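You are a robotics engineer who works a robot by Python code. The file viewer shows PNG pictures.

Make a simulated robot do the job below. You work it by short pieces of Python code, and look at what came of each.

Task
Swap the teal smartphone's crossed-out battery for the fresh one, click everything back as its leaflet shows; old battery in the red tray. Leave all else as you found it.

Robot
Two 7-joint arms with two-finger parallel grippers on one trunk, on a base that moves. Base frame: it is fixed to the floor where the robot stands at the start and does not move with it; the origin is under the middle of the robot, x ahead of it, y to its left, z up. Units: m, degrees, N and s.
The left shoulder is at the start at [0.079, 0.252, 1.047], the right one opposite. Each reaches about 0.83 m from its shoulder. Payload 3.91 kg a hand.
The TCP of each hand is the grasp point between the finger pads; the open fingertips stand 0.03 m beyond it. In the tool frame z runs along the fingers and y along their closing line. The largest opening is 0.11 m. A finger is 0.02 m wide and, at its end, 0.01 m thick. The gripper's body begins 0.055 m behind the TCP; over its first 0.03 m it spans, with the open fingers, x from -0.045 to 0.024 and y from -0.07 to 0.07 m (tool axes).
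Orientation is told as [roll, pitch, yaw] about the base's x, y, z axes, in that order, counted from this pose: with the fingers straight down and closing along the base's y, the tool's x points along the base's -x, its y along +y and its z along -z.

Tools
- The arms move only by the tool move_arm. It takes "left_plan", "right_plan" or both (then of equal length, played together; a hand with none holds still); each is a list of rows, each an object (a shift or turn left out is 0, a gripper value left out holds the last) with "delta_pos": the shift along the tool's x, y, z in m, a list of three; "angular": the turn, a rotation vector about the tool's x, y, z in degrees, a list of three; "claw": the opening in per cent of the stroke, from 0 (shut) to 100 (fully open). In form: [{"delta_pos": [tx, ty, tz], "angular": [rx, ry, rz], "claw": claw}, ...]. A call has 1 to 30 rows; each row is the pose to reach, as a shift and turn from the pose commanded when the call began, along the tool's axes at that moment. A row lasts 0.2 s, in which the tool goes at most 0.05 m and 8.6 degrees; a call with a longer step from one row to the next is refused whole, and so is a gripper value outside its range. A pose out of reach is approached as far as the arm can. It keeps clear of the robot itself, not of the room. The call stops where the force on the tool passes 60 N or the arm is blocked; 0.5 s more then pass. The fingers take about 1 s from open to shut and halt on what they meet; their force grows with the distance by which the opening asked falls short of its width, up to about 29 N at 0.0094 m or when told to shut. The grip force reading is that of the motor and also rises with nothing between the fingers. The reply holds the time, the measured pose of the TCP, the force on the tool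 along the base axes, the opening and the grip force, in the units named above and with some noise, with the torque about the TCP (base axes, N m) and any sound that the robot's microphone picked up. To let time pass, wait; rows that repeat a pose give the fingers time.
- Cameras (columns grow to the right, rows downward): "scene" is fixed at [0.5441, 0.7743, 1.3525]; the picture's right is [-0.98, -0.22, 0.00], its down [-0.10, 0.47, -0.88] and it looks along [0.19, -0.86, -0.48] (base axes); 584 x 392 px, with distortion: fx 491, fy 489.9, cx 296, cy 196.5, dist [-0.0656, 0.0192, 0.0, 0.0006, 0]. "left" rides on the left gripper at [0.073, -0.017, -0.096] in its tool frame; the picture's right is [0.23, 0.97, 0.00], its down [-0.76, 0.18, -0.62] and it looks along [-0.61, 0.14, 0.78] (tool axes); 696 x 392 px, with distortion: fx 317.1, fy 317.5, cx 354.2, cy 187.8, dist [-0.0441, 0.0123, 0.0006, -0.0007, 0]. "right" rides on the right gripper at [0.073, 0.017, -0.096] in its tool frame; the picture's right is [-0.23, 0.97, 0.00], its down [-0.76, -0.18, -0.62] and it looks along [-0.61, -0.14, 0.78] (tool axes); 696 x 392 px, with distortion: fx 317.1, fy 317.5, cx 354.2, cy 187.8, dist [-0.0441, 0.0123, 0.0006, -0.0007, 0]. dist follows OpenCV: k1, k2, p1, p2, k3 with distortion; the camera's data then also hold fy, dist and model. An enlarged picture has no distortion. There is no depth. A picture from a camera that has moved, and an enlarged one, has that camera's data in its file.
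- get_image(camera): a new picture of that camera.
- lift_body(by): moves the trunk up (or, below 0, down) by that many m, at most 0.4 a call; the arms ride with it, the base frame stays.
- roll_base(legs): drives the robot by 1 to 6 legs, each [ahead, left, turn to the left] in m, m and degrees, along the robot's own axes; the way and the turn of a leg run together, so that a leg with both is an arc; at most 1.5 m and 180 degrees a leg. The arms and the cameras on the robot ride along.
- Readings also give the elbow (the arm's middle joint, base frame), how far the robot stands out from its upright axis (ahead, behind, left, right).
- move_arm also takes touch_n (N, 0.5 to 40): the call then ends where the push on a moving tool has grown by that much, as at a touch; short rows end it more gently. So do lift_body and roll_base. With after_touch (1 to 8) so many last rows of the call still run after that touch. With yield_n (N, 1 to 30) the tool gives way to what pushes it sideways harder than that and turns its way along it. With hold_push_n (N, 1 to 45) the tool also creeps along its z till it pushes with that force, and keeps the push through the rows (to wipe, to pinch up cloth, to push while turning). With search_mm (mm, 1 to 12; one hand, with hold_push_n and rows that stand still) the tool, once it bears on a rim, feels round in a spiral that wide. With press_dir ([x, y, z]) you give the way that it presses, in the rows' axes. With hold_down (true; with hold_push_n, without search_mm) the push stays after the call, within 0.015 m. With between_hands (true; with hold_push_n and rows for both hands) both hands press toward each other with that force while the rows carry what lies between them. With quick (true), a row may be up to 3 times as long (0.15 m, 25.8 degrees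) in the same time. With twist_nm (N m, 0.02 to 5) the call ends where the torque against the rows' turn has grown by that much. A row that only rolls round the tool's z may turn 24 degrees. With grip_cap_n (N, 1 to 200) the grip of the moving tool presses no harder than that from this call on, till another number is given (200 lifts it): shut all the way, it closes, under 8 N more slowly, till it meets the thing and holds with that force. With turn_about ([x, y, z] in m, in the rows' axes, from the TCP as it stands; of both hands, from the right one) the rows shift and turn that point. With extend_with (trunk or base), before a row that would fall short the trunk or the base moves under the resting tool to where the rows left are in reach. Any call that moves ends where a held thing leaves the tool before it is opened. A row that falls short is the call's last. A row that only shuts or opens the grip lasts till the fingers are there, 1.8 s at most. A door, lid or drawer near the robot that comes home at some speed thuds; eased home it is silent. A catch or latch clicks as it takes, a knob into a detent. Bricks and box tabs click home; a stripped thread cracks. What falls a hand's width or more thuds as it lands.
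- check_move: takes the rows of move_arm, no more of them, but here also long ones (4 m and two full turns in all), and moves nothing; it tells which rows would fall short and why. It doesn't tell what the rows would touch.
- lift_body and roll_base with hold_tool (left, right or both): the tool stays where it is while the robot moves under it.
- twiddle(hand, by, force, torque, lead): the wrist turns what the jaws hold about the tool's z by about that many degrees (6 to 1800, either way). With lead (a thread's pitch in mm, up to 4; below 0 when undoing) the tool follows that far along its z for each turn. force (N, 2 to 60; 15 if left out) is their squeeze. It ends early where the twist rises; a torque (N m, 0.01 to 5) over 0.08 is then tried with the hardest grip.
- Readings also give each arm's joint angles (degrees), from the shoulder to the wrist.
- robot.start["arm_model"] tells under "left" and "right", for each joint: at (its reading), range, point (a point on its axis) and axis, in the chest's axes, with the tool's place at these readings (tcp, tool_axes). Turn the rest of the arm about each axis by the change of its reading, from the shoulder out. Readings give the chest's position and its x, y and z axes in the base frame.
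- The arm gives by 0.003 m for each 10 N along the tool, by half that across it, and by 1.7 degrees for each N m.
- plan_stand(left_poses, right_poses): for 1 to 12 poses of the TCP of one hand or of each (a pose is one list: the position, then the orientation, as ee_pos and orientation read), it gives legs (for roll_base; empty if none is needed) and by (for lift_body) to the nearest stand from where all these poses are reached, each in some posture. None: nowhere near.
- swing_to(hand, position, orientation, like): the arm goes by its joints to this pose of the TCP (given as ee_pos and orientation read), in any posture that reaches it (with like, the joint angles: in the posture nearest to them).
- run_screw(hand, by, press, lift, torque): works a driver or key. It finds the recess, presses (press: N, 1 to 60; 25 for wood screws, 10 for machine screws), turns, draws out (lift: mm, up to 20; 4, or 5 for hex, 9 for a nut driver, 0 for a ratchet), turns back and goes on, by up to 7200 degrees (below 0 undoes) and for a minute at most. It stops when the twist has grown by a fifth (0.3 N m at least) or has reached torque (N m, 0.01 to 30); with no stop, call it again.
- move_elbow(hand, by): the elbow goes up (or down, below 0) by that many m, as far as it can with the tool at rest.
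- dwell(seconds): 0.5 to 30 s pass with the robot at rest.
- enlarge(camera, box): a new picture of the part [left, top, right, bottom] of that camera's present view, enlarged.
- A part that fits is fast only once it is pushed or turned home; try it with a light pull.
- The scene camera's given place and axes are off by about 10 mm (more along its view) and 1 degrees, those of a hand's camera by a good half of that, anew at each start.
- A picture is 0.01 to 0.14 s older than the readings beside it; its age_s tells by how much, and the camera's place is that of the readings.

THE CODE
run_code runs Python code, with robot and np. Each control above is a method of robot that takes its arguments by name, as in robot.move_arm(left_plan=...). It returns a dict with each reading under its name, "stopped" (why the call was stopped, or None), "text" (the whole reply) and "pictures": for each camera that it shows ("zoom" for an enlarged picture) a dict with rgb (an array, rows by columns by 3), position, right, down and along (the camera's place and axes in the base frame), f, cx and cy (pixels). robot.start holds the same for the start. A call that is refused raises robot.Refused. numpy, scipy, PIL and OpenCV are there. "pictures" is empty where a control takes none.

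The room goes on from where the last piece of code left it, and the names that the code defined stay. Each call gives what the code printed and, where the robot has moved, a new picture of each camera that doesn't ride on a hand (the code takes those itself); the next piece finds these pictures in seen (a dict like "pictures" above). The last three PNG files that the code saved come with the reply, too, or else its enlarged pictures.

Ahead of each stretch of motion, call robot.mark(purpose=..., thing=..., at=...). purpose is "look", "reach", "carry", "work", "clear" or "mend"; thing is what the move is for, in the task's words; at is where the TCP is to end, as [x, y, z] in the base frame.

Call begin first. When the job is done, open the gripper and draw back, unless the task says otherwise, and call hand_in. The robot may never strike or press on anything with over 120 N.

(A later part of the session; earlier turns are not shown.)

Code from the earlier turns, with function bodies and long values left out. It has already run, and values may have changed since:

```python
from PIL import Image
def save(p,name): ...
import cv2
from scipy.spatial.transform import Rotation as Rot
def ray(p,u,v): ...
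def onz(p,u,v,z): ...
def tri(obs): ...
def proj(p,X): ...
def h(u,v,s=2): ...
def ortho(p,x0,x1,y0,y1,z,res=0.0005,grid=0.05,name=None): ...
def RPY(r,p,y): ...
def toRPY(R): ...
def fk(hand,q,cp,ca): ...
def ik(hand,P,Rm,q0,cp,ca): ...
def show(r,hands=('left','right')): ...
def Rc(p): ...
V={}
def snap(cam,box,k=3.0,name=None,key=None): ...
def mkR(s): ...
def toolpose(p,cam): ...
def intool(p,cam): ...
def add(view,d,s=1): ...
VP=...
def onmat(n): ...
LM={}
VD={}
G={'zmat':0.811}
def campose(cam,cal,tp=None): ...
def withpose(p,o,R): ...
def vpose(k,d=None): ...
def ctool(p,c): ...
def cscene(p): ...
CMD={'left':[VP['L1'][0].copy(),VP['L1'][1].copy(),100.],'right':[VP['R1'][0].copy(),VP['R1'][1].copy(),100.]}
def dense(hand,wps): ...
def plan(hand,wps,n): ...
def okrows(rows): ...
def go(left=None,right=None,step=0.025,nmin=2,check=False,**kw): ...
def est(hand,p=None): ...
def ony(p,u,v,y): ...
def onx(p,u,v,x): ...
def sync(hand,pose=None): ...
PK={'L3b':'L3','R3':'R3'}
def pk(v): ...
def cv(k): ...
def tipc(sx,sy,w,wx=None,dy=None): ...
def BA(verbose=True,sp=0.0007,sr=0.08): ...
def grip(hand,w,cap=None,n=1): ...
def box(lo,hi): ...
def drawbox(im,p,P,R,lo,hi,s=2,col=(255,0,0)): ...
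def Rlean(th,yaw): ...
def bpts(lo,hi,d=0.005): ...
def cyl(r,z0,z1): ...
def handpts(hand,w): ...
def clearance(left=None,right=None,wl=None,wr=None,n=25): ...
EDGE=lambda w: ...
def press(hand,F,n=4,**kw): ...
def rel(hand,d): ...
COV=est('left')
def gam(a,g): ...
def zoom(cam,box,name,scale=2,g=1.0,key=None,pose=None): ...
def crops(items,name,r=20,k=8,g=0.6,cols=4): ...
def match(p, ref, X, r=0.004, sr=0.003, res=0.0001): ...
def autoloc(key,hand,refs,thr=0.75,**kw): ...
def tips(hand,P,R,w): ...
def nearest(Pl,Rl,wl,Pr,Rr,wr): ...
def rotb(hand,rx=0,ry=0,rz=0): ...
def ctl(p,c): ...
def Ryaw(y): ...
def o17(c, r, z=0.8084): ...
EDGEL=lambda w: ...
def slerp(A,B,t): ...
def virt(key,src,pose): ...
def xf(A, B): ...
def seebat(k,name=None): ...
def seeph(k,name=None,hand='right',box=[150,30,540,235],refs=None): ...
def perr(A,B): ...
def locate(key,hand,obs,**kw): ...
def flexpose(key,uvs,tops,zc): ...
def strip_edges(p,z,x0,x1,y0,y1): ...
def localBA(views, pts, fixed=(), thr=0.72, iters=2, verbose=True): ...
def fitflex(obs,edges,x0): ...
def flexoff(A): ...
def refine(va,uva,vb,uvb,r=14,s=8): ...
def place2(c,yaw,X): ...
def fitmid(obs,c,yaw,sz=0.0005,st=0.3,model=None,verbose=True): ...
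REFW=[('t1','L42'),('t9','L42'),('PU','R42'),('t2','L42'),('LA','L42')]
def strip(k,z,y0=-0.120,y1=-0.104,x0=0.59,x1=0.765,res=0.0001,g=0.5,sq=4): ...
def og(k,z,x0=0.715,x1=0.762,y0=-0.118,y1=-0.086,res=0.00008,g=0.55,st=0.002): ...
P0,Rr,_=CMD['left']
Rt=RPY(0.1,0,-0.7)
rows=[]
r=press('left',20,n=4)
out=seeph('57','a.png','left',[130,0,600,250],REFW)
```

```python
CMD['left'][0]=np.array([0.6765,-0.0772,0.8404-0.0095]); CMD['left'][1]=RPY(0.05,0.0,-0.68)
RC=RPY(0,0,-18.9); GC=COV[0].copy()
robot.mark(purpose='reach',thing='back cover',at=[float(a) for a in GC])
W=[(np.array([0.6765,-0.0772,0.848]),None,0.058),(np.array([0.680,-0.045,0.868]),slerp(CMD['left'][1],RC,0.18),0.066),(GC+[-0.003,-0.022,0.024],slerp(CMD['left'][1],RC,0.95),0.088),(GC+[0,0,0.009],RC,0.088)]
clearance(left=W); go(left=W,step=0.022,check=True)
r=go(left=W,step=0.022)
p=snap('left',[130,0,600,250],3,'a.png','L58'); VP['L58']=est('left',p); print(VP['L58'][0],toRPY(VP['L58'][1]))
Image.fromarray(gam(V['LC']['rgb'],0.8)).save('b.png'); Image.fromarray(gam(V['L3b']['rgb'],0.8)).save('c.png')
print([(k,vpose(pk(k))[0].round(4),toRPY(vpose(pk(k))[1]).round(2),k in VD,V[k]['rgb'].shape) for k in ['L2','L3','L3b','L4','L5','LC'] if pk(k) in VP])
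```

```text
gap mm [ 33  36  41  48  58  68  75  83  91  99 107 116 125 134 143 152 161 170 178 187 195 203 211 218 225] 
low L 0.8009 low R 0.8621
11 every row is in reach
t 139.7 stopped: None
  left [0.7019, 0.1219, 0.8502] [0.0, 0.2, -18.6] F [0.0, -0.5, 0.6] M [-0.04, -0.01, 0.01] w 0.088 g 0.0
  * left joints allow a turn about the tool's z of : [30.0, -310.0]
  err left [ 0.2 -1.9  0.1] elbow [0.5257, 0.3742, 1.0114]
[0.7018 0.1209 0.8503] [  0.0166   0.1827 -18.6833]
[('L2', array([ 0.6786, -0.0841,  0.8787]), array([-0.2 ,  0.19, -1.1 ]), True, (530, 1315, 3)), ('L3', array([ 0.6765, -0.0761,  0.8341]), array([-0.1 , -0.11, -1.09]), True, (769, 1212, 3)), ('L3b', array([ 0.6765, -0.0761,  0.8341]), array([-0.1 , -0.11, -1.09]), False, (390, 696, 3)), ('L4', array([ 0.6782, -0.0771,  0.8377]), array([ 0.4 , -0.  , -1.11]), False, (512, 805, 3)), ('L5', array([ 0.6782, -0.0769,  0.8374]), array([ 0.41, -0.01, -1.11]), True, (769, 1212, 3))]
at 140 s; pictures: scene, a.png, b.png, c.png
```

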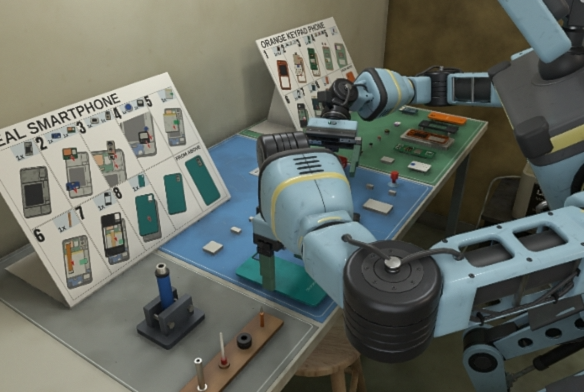

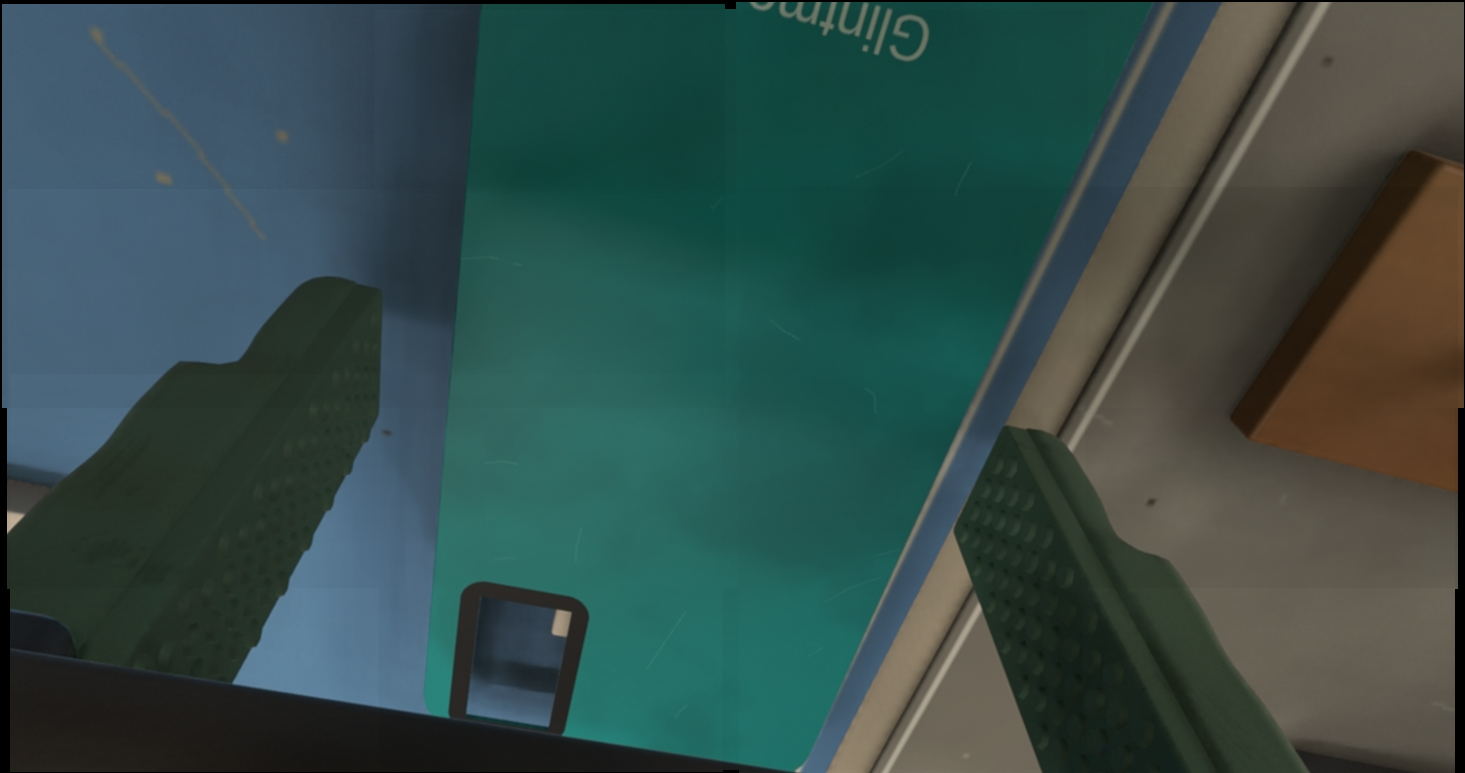

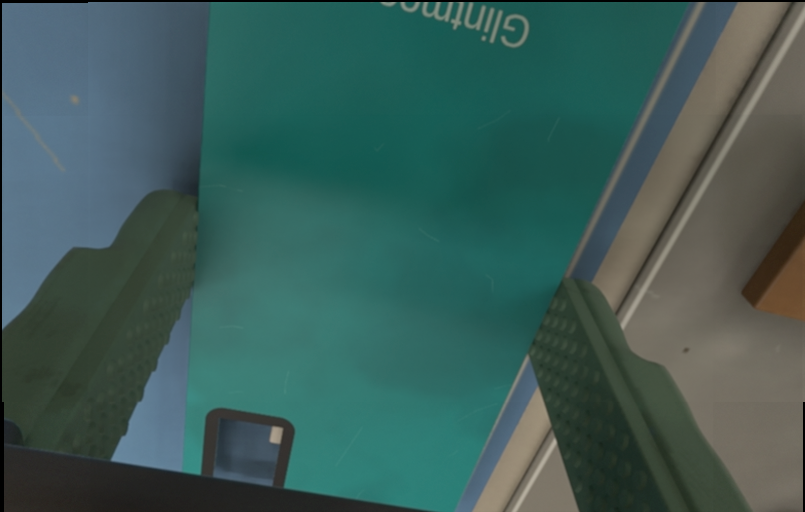

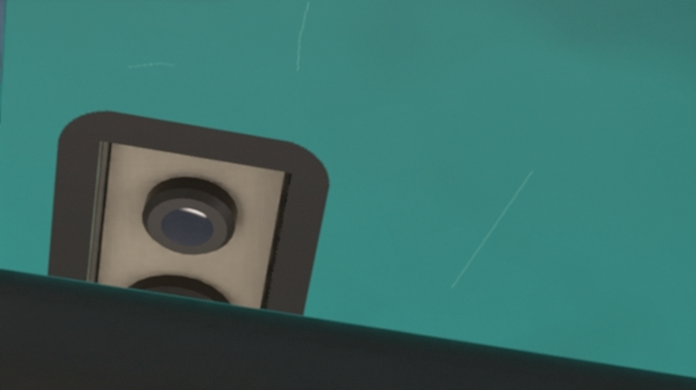

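```python
toH=xf(COV,(np.array([0.6782,-0.0769,0.8372]),RPY(0.1,-0.1,-1.1)))
virt('V58','L58',toH(VP['L58'])); pv=cv('V58')
for n,uv in dict(cG=(900,45),cS1=(785,328),cS2=(872,400),cS3=(500,462),cS4=(962,178),cS5=(668,640),cS6=(580,545)).items(): LM[n]=onz(pv,*uv,0.8115)
REFC=[(n,'L3') for n in ['cG','cS1','cS2','cS3','cS4','cS6','w1','w2']]
oc=autoloc('V58','left',REFC,thr=0.6,sr=0.4)
p=cv('V58'); crops([(p,proj(p,LM[n]),n) for n,_ in REFC]+[(cv('L3'),proj(cv('L3'),LM[n]),n) for n,_ in REFC],'a.png',r=30,k=3,cols=8,g=0.8)
q=snap('right',[235,30,470,170],6,'b.png','R58'); VP['R58']=est('right',q); autoloc('R58','right',[('t1','R49'),('t9','R49'),('PU','R49'),('BC','R49'),('LA','R49'),('t2','R49'),('bc2','R49'),('l1','R49')],sr=0.2)
Image.fromarray(np.hstack([strip('R49',0.8094),strip('R58',0.8104),strip('R58',0.8104,-0.048,-0.032),strip('V58',0.8115),strip('V58',0.8115,-0.048,-0.032)])).save('c.png')
```

```text
V58 [ 0.6781 -0.0792  0.8463] [-0.08  0.21 -1.06] d [-1.1  0.4 -0.1] res 3.5 n 4
   [('cG', 0.99), ('cS1', 0.19), ('cS2', 0.49), ('cS3', 0.81), ('cS4', 0.5), ('cS6', 0.72), ('w1', 0.54), ('w2', 0.87)]
R58 [ 0.684  -0.1915  0.8849] [ -0.78  62.19 -91.68] d [-1.2 -0.  -1.1] res 0.1 n 8
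   [('t1', 0.92), ('t9', 0.99), ('PU', 1.0), ('BC', 1.0), ('LA', 1.0), ('t2', 1.0), ('bc2', 0.99), ('l1', 0.98)]
at 140 s; pictures: a.png, b.png, c.png
```

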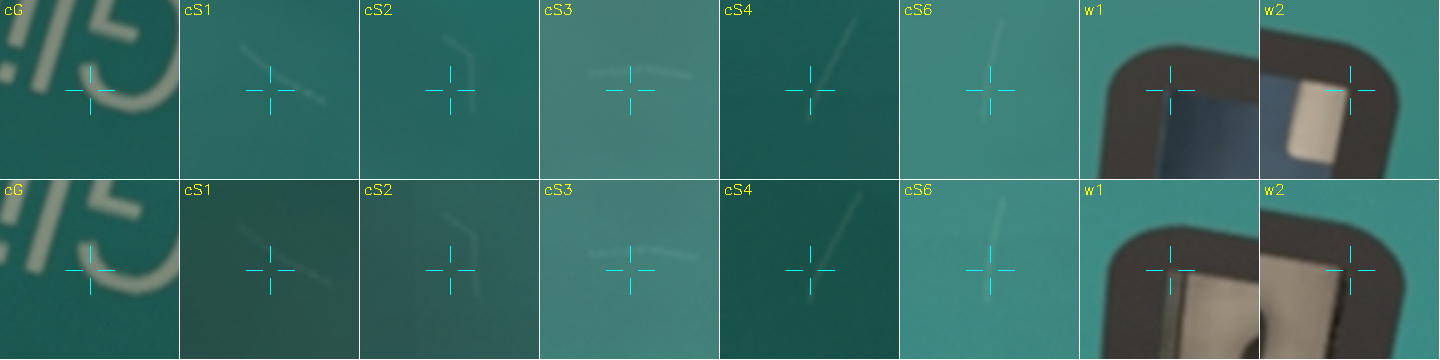

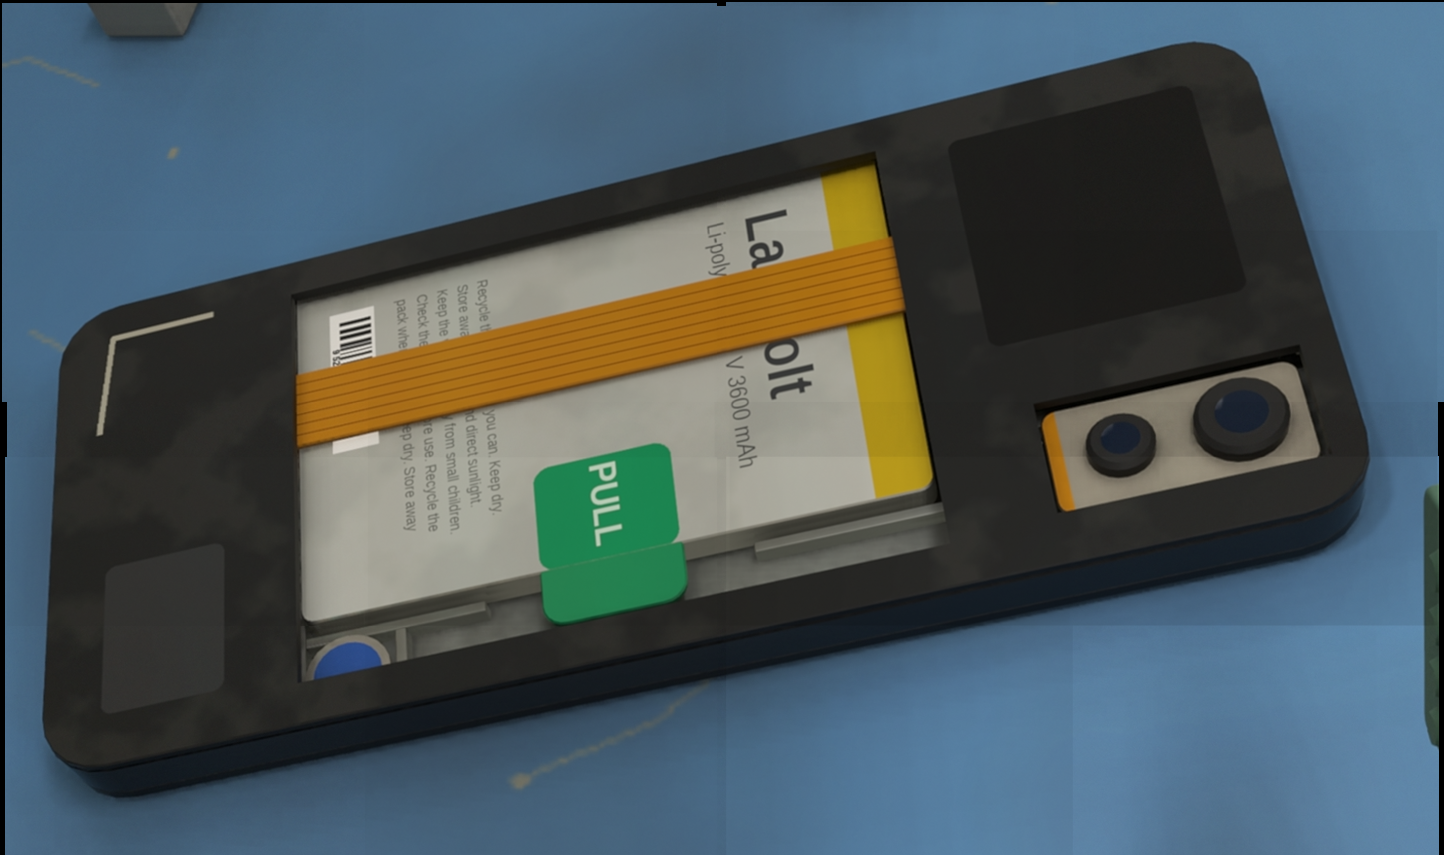

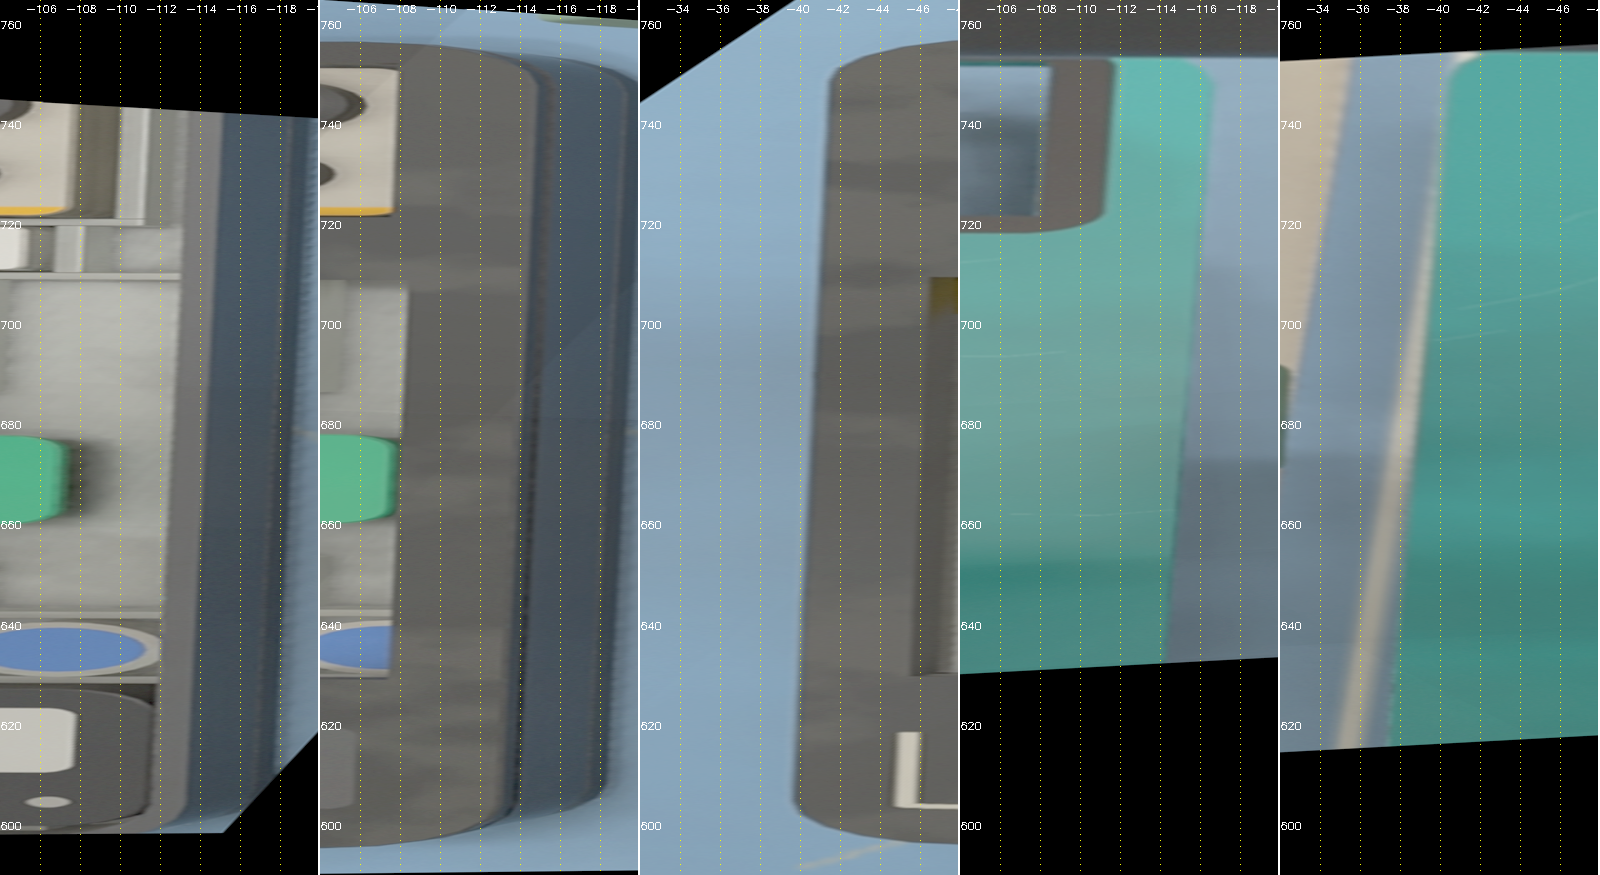

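```python
sync('left',VP['L58'])
d=Ryaw(-17.7)@np.array([-0.0013,0.0019,-0.0081])
r=go(left=[(rel('left',d*[0.8,0.8,0.4]),RPY(0.05,0,-18.8),0.086),(rel('left',d),RPY(0.05,0,-18.85),0.083)],step=0.003,nmin=3,touch_n=3)
p=snap('left',[130,0,600,250],3,'a.png','L59'); VP['L59']=est('left',p); print(VP['L59'][0],toRPY(VP['L59'][1]))
REFC=[(n,'V58') for n in ['cG','cS1','cS2','cS3','cS4','cS5','cS6','w1','w2']]
virt('V59','L59',toH(VP['L59'])); oc=autoloc('V59','left',REFC,thr=0.7,sr=0.4)
```

```text
t 140.9 stopped: None
  left [0.7007, 0.1235, 0.8419] [0.0, 0.1, -18.6] F [0.0, -0.4, 0.3] M [0.0, 0.02, -0.01] w 0.082 g 0.1
  * left joints allow a turn about the tool's z of : [30.0, -310.0]
  err left [-0.4  0.4 -0.3] elbow [0.5261, 0.375, 1.0088]
[0.7007 0.1237 0.8417] [  0.0574   0.1486 -18.6606]
V59 [ 0.6768 -0.0775  0.8386] [ 0.14 -0.07 -1.12] d [-0.4 -0.2  0.8] res 1.0 n 7
   [('cG', 1.0), ('cS1', 0.67), ('cS2', 0.73), ('cS3', 0.79), ('cS4', 0.87), ('cS5', 0.84), ('cS6', 0.67), ('w1', 1.0), ('w2', 1.0)]
at 141 s; pictures: scene, a.png
```

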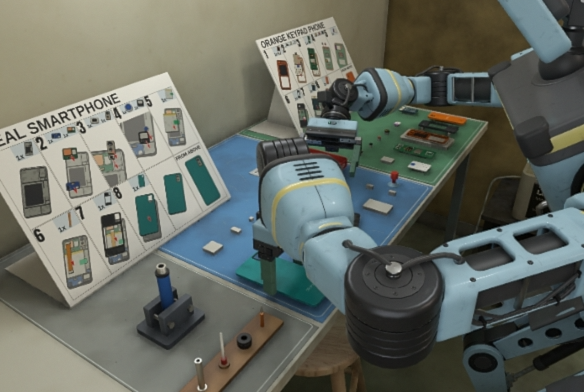

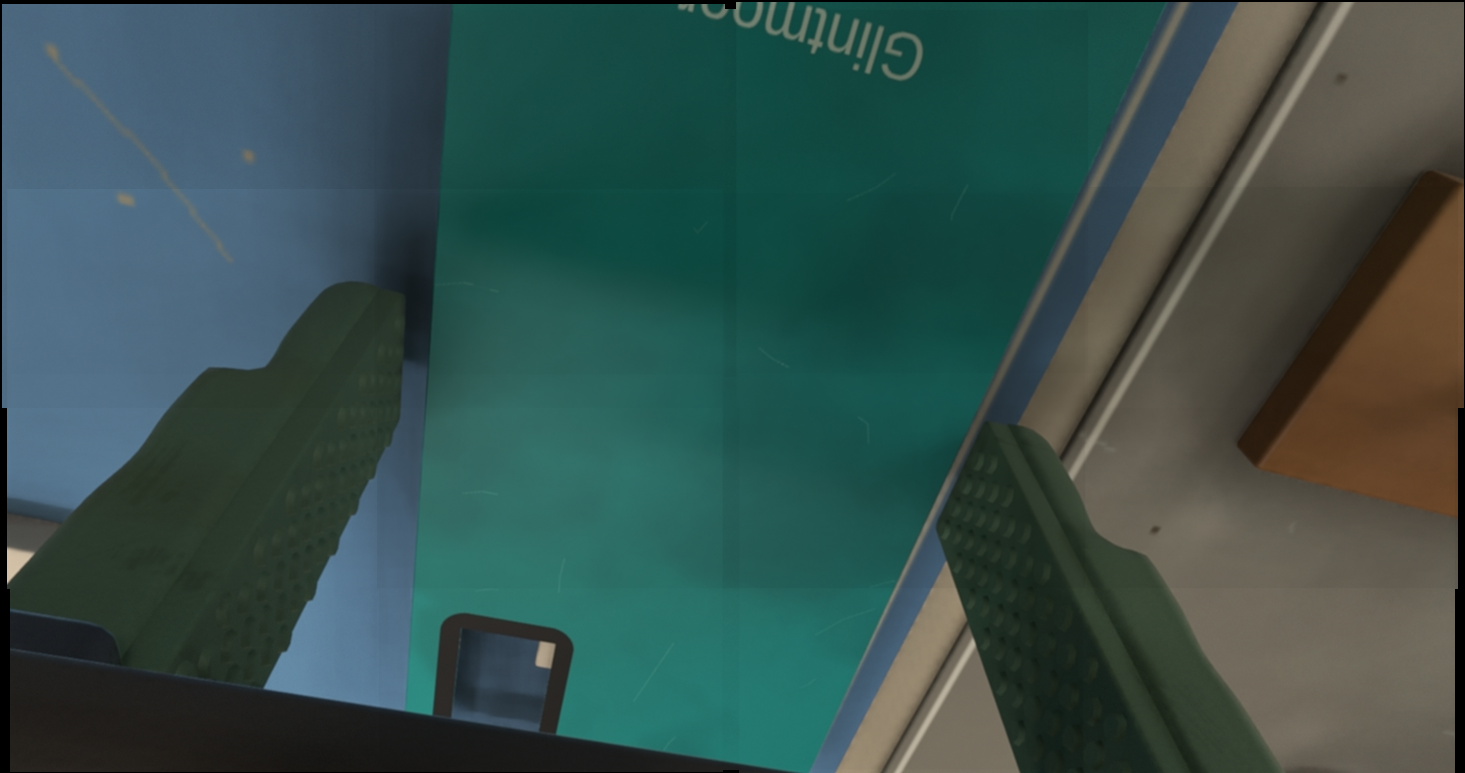

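```python
r=grip('left',0.0,cap=18)
p=snap('left',[130,0,600,250],3,'a.png','L60'); VP['L60']=est('left',p); print(VP['L60'][0],toRPY(VP['L60'][1]))
REFC=[(n,'V59') for n in ['cG','cS1','cS2','cS3','cS4','cS5','cS6','w1','w2']]
virt('V60','L60',toH(VP['L60'])); oc=autoloc('V60','left',REFC,thr=0.7,sr=0.4)
# marks on the mat round the phone, from the views that were tied to the phone
p6=cv('L56'); p5=cv('L55')
for n,uv in dict(s7b=(402,160),d3b=(1398,9),d5b=(1453,468),d8b=(1387,670)).items(): LM[n]=onz(p6,*uv,G['zmat'])
LM['d9b']=onz(p5,908,719,G['zmat']); LM['s7c']=onz(p5,396,200,G['zmat'])
print({n:LM[n].round(4) for n in ['s7b','d3b','d5b','d8b','d9b','s7c']})
for k in ['L52','L53','L54','L57','R58']:
    o=[]
    for n,ref in [('s7b','L56'),('d8b','L56'),('d9b','L55'),('d5b','L56'),('d3b','L57')]:
        uv,sc,Y=match(cv(k),cv(ref),LM[n],r=0.003,sr=0.002); o.append((n,round(sc,2),((Y-LM[n])*1000).round(1)[:2].tolist()))
    print(k,o)
```

```text
t 141.7 stopped: None
  left [0.7007, 0.1235, 0.842] [0.0, 0.1, -18.6] F [-0.6, -0.9, 0.2] M [-0.02, -0.03, 0.03] w 0.0761 g 15.6
  * left_mean force : [-0.13, 0.14, 0.04]
  * right_mean force : [-0.1, -0.04, -0.14]
  * left joints allow a turn about the tool's z of : [30.0, -310.0]
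[0.7007 0.1238 0.8417] [  0.0607   0.1529 -18.654 ]
V60 [ 0.6769 -0.0771  0.8383] [ 0.48  0.29 -1.2 ] d [-0.4  0.1  0.5] res 2.5 n 9
   [('cG', 0.99), ('cS1', 0.9), ('cS2', 0.88), ('cS3', 0.78), ('cS4', 0.86), ('cS5', 0.85), ('cS6', 0.87), ('w1', 1.0), ('w2', 0.97)]
{'s7b': array([ 0.6535, -0.1223,  0.8019]), 'd3b': array([ 0.6089, -0.0025,  0.8019]), 'd5b': array([0.6648, 0.05  , 0.8019]), 'd8b': array([0.7077, 0.0694, 0.8019]), 'd9b': array([ 0.7376, -0.0187,  0.8019]), 's7c': array([ 0.6572, -0.1211,  0.8019])}
L52 [('s7b', 0.98, [0.0, -0.1]), ('d8b', 0.97, [-0.2, 0.1]), ('d9b', 0.97, [-0.1, 0.1]), ('d5b', 0.99, [-0.9, 1.7]), ('d3b', 0.72, [2.0, 2.0])]
L53 [('s7b', 0.96, [0.0, 0.0]), ('d8b', 0.97, [-0.1, -0.1]), ('d9b', 0.98, [-0.1, 0.0]), ('d5b', 1.0, [0.2, -1.1]), ('d3b', 0.99, [1.0, 0.7])]
L54 [('s7b', 0.95, [0.0, -0.1]), ('d8b', 0.97, [-0.2, -0.3]), ('d9b', 0.98, [-0.1, 0.0]), ('d5b', 1.0, [0.3, -2.0]), ('d3b', 1.0, [0.4, 0.4])]
L57 [('s7b', 0.98, [0.0, 0.1]), ('d8b', 0.97, [0.3, 0.3]), ('d9b', 0.15, [0.4, -0.2]), ('d5b', 1.0, [1.1, -1.7]), ('d3b', 1.0, [0.0, 0.0])]
R58 [('s7b', 0.98, [0.0, 0.2]), ('d8b', 0.0, [2.0, 2.0]), ('d9b', 0.08, [-0.7, -0.9]), ('d5b', 0.0, [2.0, 2.0]), ('d3b', 0.18, [-0.2, -0.2])]
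at 142 s; pictures: scene, a.png
```

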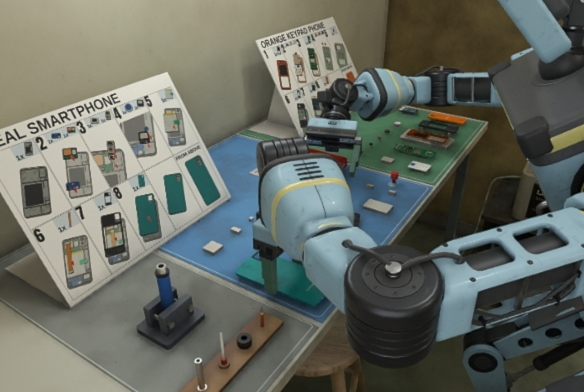

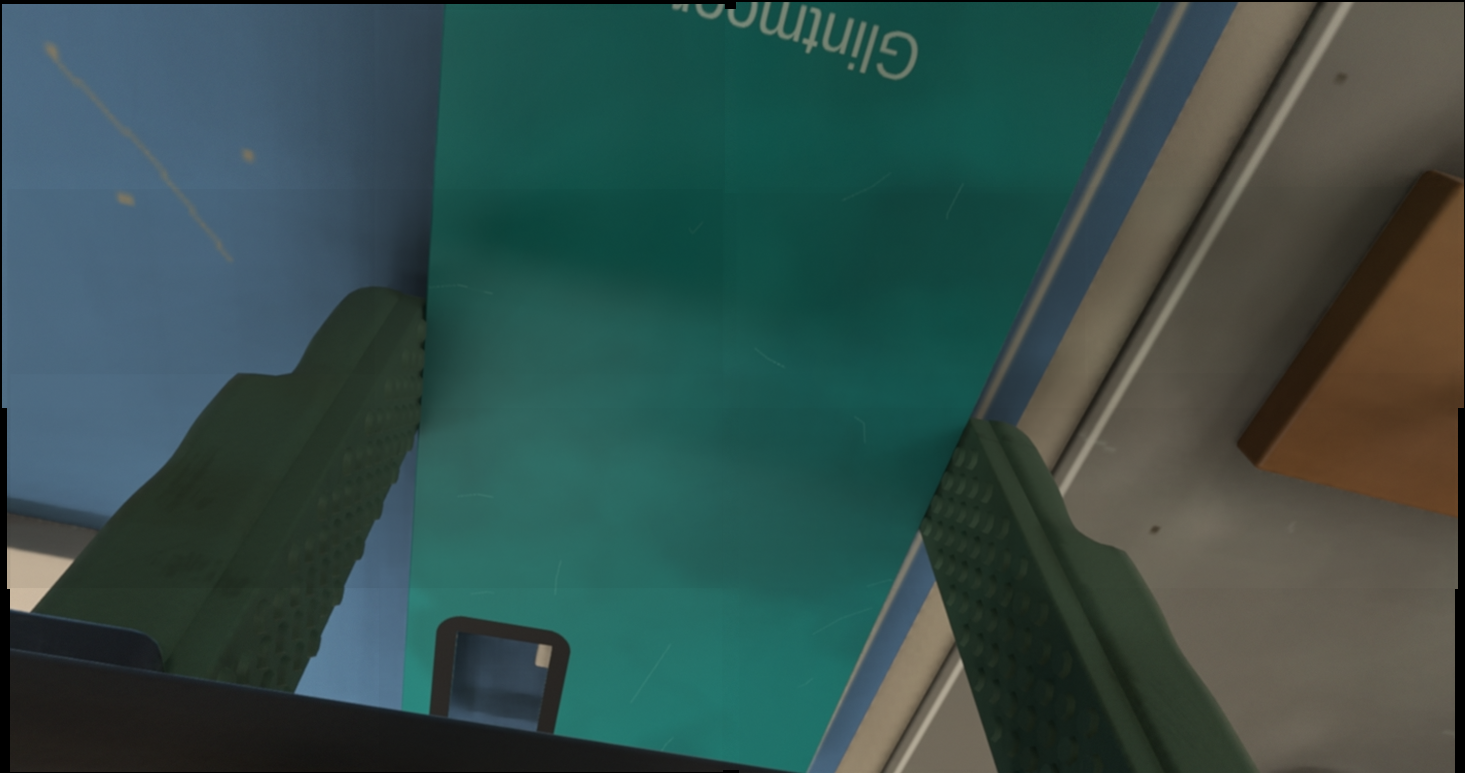

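```python
TC=(np.array([0.6763,-0.0774,0.8383]),RPY(0.45,0.2,-0.71))
robot.mark(purpose='carry',thing='back cover',at=[float(a) for a in TC[0]])
sync('left',VP['L60']); P0=CMD['left'][0].copy(); R0_=CMD['left'][1].copy(); RT=RPY(0.5,0.2,-0.5)
W=[(P0+[0,0,0.011],None),(P0+[-0.003,-0.028,0.025],slerp(R0_,RT,0.15)),(TC[0]+[0.003,0.022,0.024],slerp(R0_,RT,0.97)),(TC[0]+[0.0007,0,0.0085],RT)]
clearance(left=W,wl=0.077)
r=go(left=W,step=0.017)
REFM=[('s7b','L56'),('s7c','L55'),('d8b','L56'),('d9b','L55')]
out=seeph('61','a.png','left',[130,0,620,250],REFM); perr(out,TC)
q=snap('right',[225,20,470,170],6,'b.png','R61'); VP['R61']=vpose('R58')
for n in ['s7b','s7c','d4','s3']:
    uv,sc,Y=match(cv('R61'),cv('R58'),LM[n],r=0.003,sr=0.002); print(n,round(sc,2),((Y-LM[n])*1000).round(1))
```

```text
gap mm [226 227 225 217 207 199 190 182 173 165 156 147 138 128 118 109 100  91  83  75  67  60  53  46  39] 
low L 0.8116 low R 0.8621
t 145.0 stopped: None
  left [0.6768, -0.0743, 0.8463] [0.5, 0.0, -0.8] F [0.8, -0.3, -0.6] M [0.02, 0.0, -0.02] w 0.0761 g 16.4
  * left joints allow a turn about the tool's z of : [60.0, -280.0]
  err left [-0.2  3.1 -0.5] elbow [0.57, 0.2088, 1.0086]
L61 [ 0.676  -0.0756  0.8466] [ 0.43 -0.02 -0.78] d [-0.5  0.1  0.3] res 0.6 n 4
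   [('s7b', 0.96), ('s7c', 0.9), ('d8b', 0.76), ('d9b', 0.96)]
to go mm [ 0.28 -1.78 -8.29] deg [0.02 0.22 0.07]
s7b 0.96 [ 0.  -0.2  0. ]
s7c 0.93 [-0.1 -0.2  0. ]
d4 0.15 [-1.7  2.   0. ]
s3 0.01 [ 2.  -0.3  0. ]
at 145 s; pictures: scene, a.png, b.png
```

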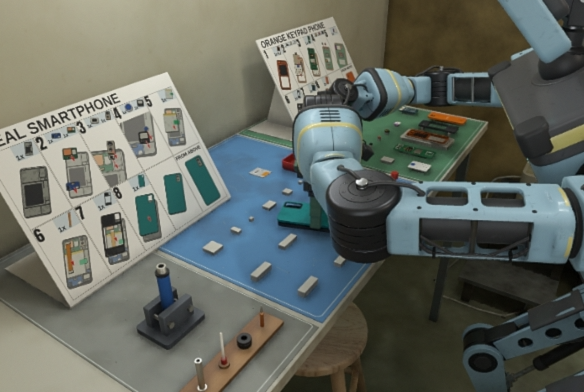

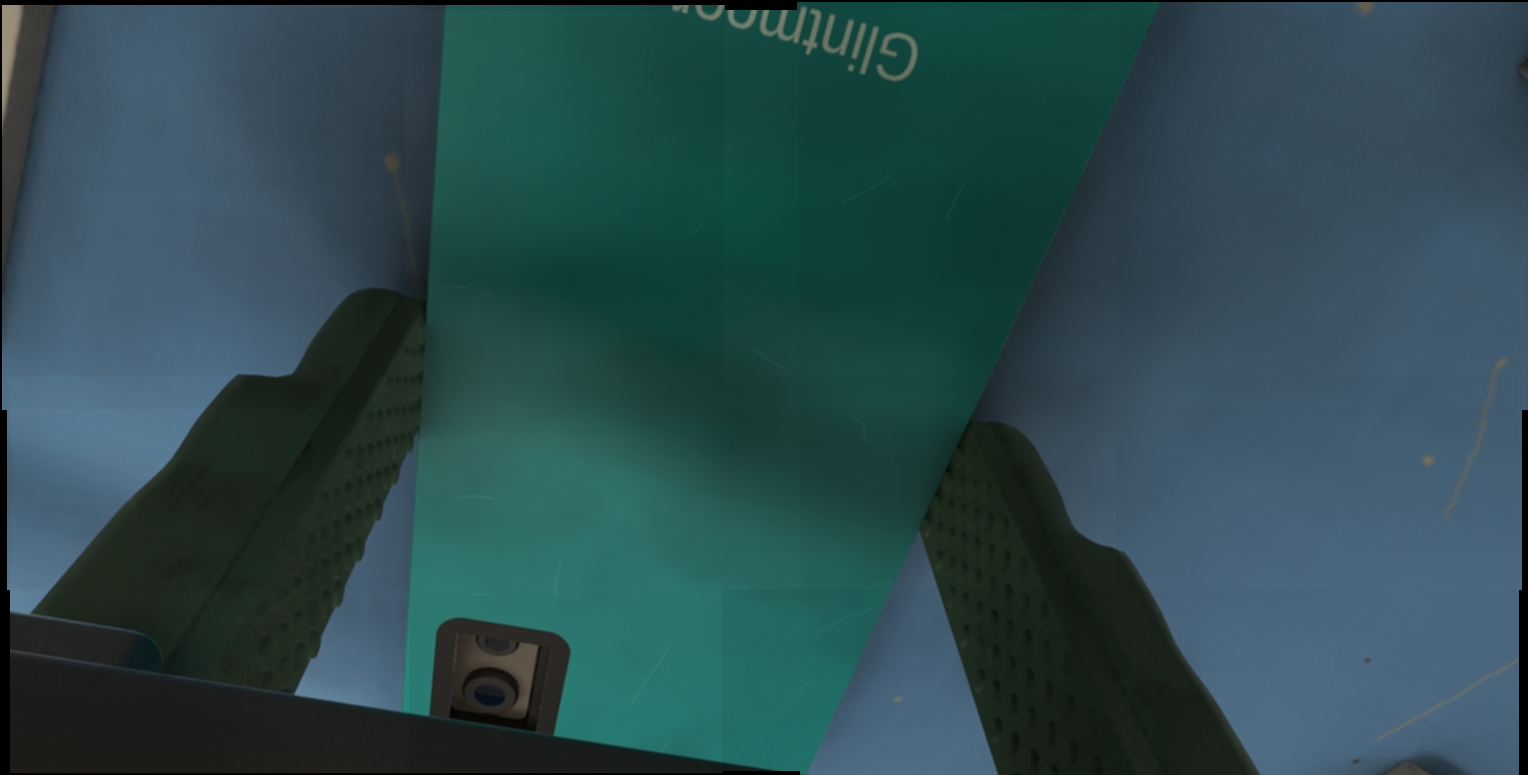

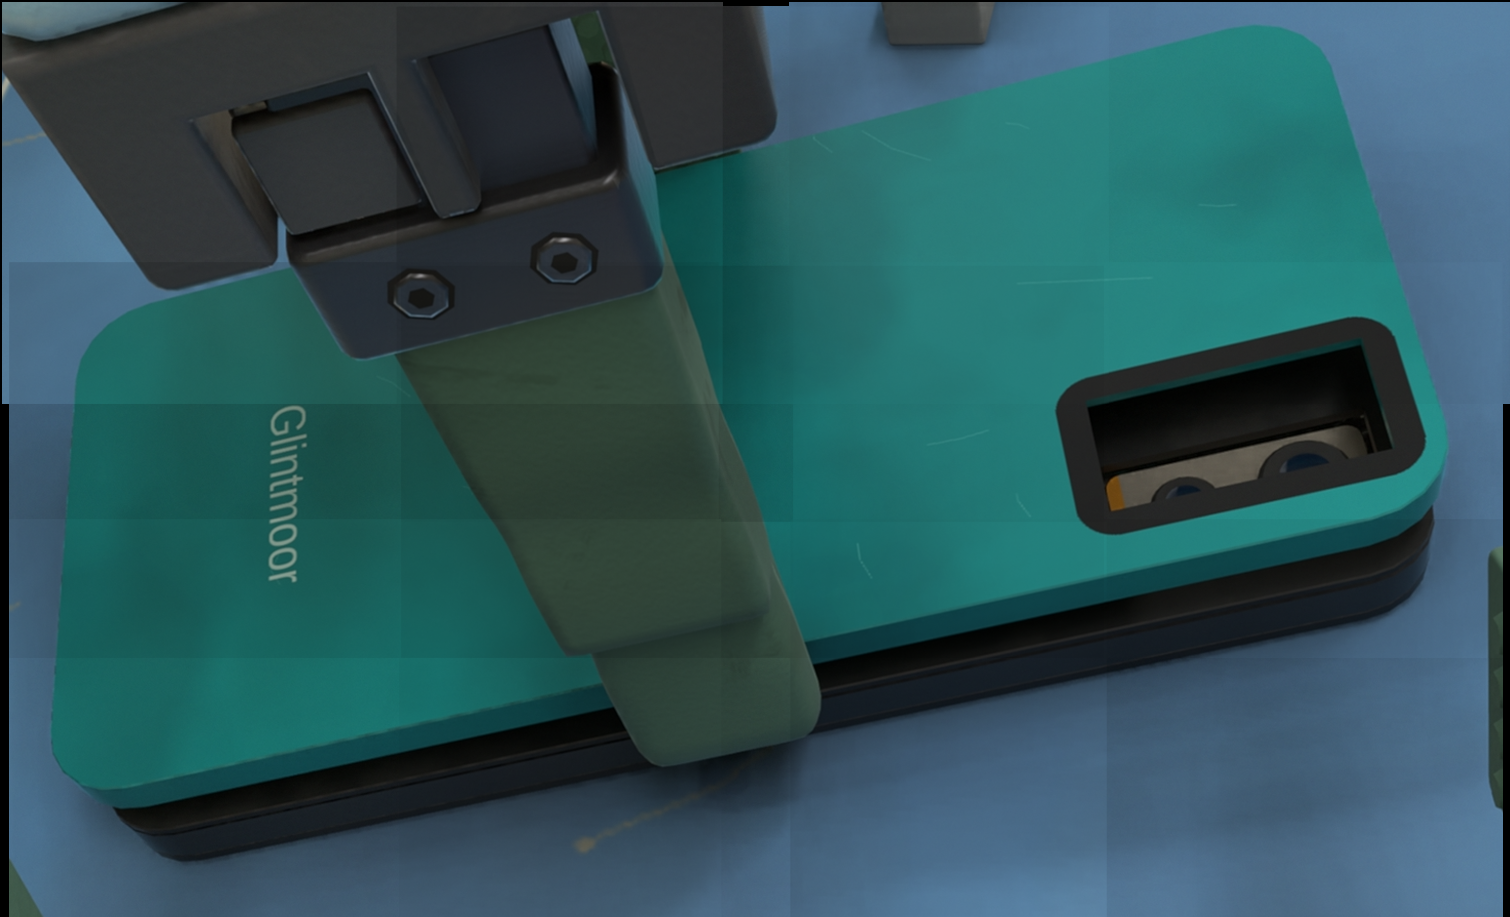

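```python
def hp(im): 
    g=cv2.cvtColor(im,cv2.COLOR_RGB2GRAY).astype(np.float32); return cv2.GaussianBlur(g,(0,0),1.5)-cv2.GaussianBlur(g,(0,0),8)
def match2(p,Xp,ref,Xr,r=0.005,sr=0.002,res=0.0001):
    a=ortho(ref,Xr[0]-r,Xr[0]+r,Xr[1]-r,Xr[1]+r,Xr[2],res,0); b=ortho(p,Xp[0]-r-sr,Xp[0]+r+sr,Xp[1]-r-sr,Xp[1]+r+sr,Xp[2],res,0)
    m=cv2.matchTemplate(hp(b),hp(a),cv2.TM_CCOEFF_NORMED); _,sc,_,(c,rw)=cv2.minMaxLoc(m)
    Y=Xp+np.array([sr-rw*res,sr-c*res,0]); return proj(p,Y),sc,Y
def fixR(k):
    VD.pop(k,None); d=np.mean([match(cv(k),cv('R58'),LM[n],r=0.003,sr=0.002)[2]-LM[n] for n in ('s7b','s7c')],0); VD[k]=np.r_[0,0,0,-d]; print('right cam shift',(-d*1000).round(2))
LM['cO']=onz(cv('V60'),790,30,0.8115); LM['cS7']=onz(cv('V60'),850,605,0.8115)
def seecover(kl,kr):
    T=xf(vpose('V60'),vpose(kl)); pl,pr=cv(kl),cv(kr); A=[];B=[]
    for n in ['cG','cO','cS3','cS5','cS6','cS7','w1','w2']:
        X=T((LM[n],np.eye(3)))[0]; ul,sl,_=match2(pl,X,cv('V60'),LM[n],r=0.003 if n in('cG','cO') else 0.005); ur,sr_,_=match2(pr,X,cv('V60'),LM[n],r=0.003 if n in('cG','cO') else 0.005)
        Y,e=tri([(pl,*ul),(pr,*ur)]); print(n,round(sl,2),round(sr_,2),Y.round(4),'vs pred',((Y-X)*1000).round(2),'gap',round(e[0]*2000,2))
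fixR('R61'); seecover('L61','R61')
zt=0.8115+0.0083
Image.fromarray(np.hstack([strip('R58',0.8104),strip('R61',zt),strip('L61',zt),strip('R58',0.8104,-0.048,-0.032),strip('R61',zt,-0.048,-0.032),strip('L61',zt,-0.048,-0.032)])).save('c.png')
kw=dict(x0=0.588,x1=0.635,y0=-0.118,y1=-0.086)
Image.fromarray(np.hstack([og('R58',0.8104,**kw),og('R61',zt,**kw),og('R58',0.8104),og('R61',zt)])).save('b.png')
```

```text
right cam shift [ 0.05  0.2  -0.  ]
cG 0.99 0.99 [ 0.6264 -0.0642  0.8199] vs pred [ 0.01 -0.03  0.37] gap 0.15
cO 0.76 0.88 [ 0.6246 -0.0754  0.8201] vs pred [ 0.05 -0.06  0.57] gap 0.05
cS3 0.88 0.84 [ 0.6945 -0.1053  0.8203] vs pred [-0.22  0.1   0.43] gap 0.16
cS5 0.89 0.82 [ 0.724  -0.0725  0.8212] vs pred [-1.4  -0.32  1.21] gap 0.43
cS6 0.69 0.75 [ 0.7076 -0.0907  0.8201] vs pred [-0.3   0.09  0.19] gap 0.3
cS7 0.76 0.72 [ 0.7023 -0.043   0.82  ] vs pred [-0.03  0.    0.11] gap 0.11
w1 0.94 0.7 [ 0.7208 -0.1057  0.8206] vs pred [-0.43  0.14  0.6 ] gap 0.22
w2 0.31 0.42 [ 0.7207 -0.0915  0.8216] vs pred [-0.75 -1.62  1.58] gap 1.26
at 145 s; pictures: c.png, b.png
```

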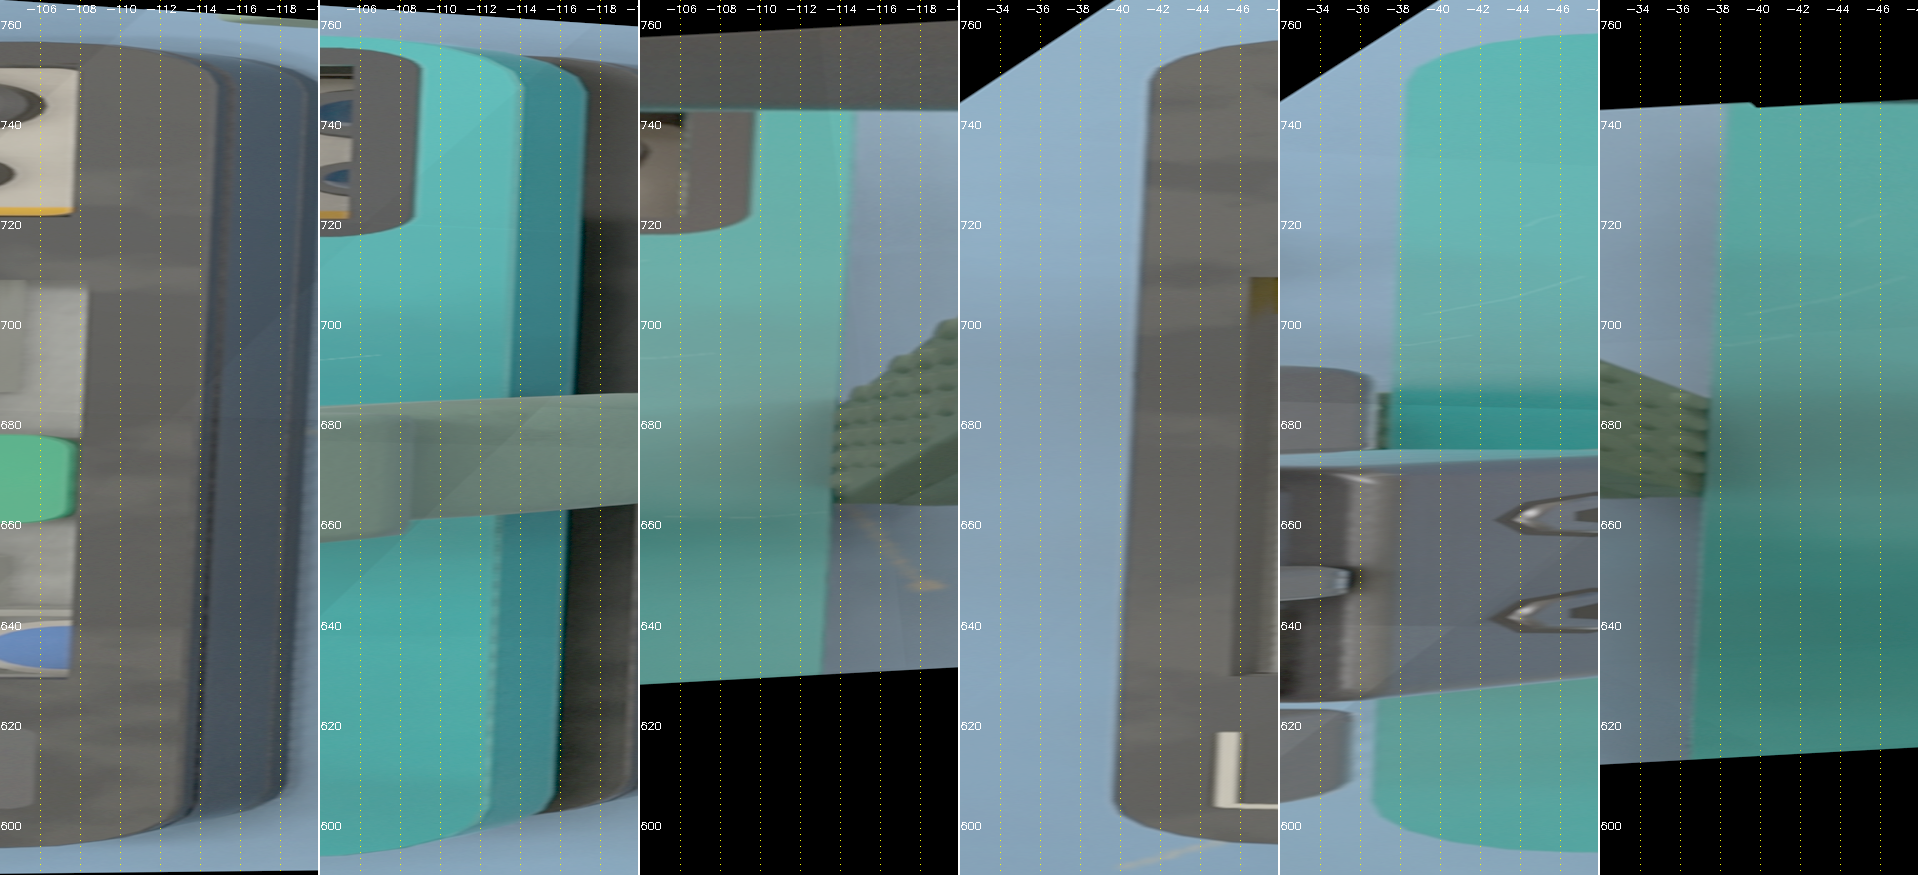

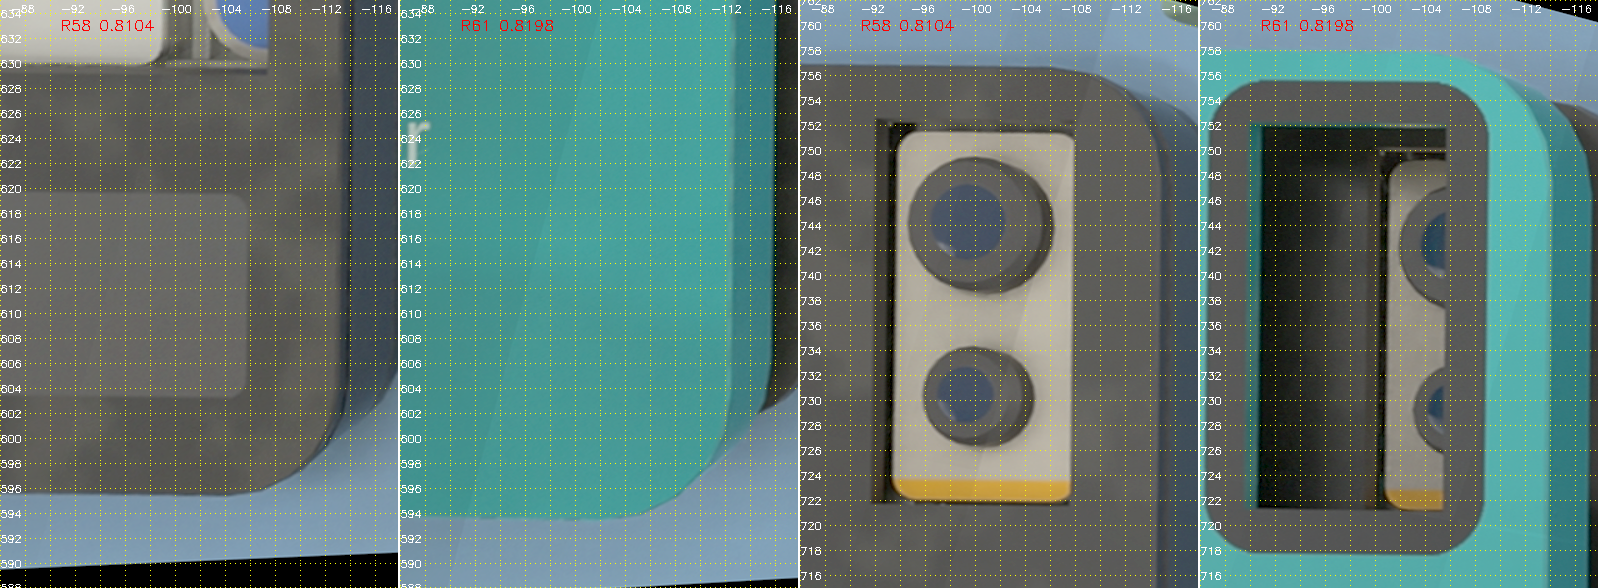

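```python
TC=(np.array([0.6763,-0.07725,0.8380]),RPY(0.5,0.1,-0.75))
sync('left',out)
r=go(left=[(TC[0]+[0,0,0.0050],TC[1])],step=0.002,nmin=3,touch_n=2.5)
p1=cv('L61')
for n,uv in dict(d5c=(1428,461),s6c=(1500,364),d8c=(1367,660)).items(): LM[n]=onz(p1,*uv,G['zmat'])
REFM=[('s7b','L56'),('s7c','L55'),('d8c','L61'),('d9b','L55'),('d5c','L61'),('s6c','L61')]
out=seeph('62','a.png','left',[130,0,650,250],REFM); perr(out,TC)
q=snap('right',[225,20,470,170],6,None,'R62'); VP['R62']=vpose('R58'); fixR('R62'); seecover('L62','R62')
zt=out[0][2]-0.0265
Image.fromarray(np.hstack([strip('R58',0.8104),strip('R62',zt),strip('L62',zt),strip('R58',0.8104,-0.048,-0.032),strip('R62',zt,-0.048,-0.032),strip('L62',zt,-0.048,-0.032)])).save('c.png')
Image.fromarray(np.hstack([og('R58',0.8104,**kw),og('R62',zt,**kw),og('R58',0.8104),og('R62',zt)])).save('b.png')
```

```text
t 146.0 stopped: None
  left [0.6771, -0.0783, 0.8448] [0.5, 0.0, -0.8] F [0.0, -0.4, 0.5] M [0.01, 0.0, 0.0] w 0.0761 g 16.4
  * left joints allow a turn about the tool's z of : [60.0, -280.0]
  err left [ 0.8 -1.   1.8] elbow [0.5718, 0.2085, 1.0067]
L62 [ 0.6759 -0.0782  0.8436] [ 0.43  0.01 -0.81] d [-0.8  0.2 -0.9] res 0.1 n 4
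   [('s7b', 0.96), ('s7c', 0.71), ('d8c', 0.98), ('d9b', 0.98), ('d5c', 0.99), ('s6c', 0.46)]
to go mm [ 0.37  0.99 -5.58] deg [0.07 0.09 0.06]
right cam shift [ 0.1  0.1 -0. ]
cG 0.99 0.99 [ 0.6262 -0.0668  0.817 ] vs pred [-0.01 -0.07  0.52] gap 0.14
cO 0.81 0.87 [ 0.6245 -0.078   0.8172] vs pred [ 0.07 -0.05  0.67] gap 0.11
cS3 0.82 0.87 [ 0.6942 -0.1079  0.8175] vs pred [-0.33  0.14  0.62] gap 0.22
cS5 0.91 0.8 [ 0.7251 -0.075   0.8175] vs pred [-0.15 -0.19  0.55] gap 0.04
cS6 0.9 0.78 [ 0.7075 -0.0934  0.8174] vs pred [-0.26  0.06  0.43] gap 0.17
cS7 0.56 0.71 [ 0.7022 -0.0455  0.8168] vs pred [-0.03  0.15 -0.02] gap 0.11
w1 0.9 0.78 [ 0.7207 -0.1083  0.8176] vs pred [-0.43  0.14  0.6 ] gap 0.23
w2 0.69 0.42 [ 0.721  -0.0924  0.8174] vs pred [-0.29  0.05  0.43] gap 0.18
at 146 s; pictures: scene, a.png, c.png, b.png
```

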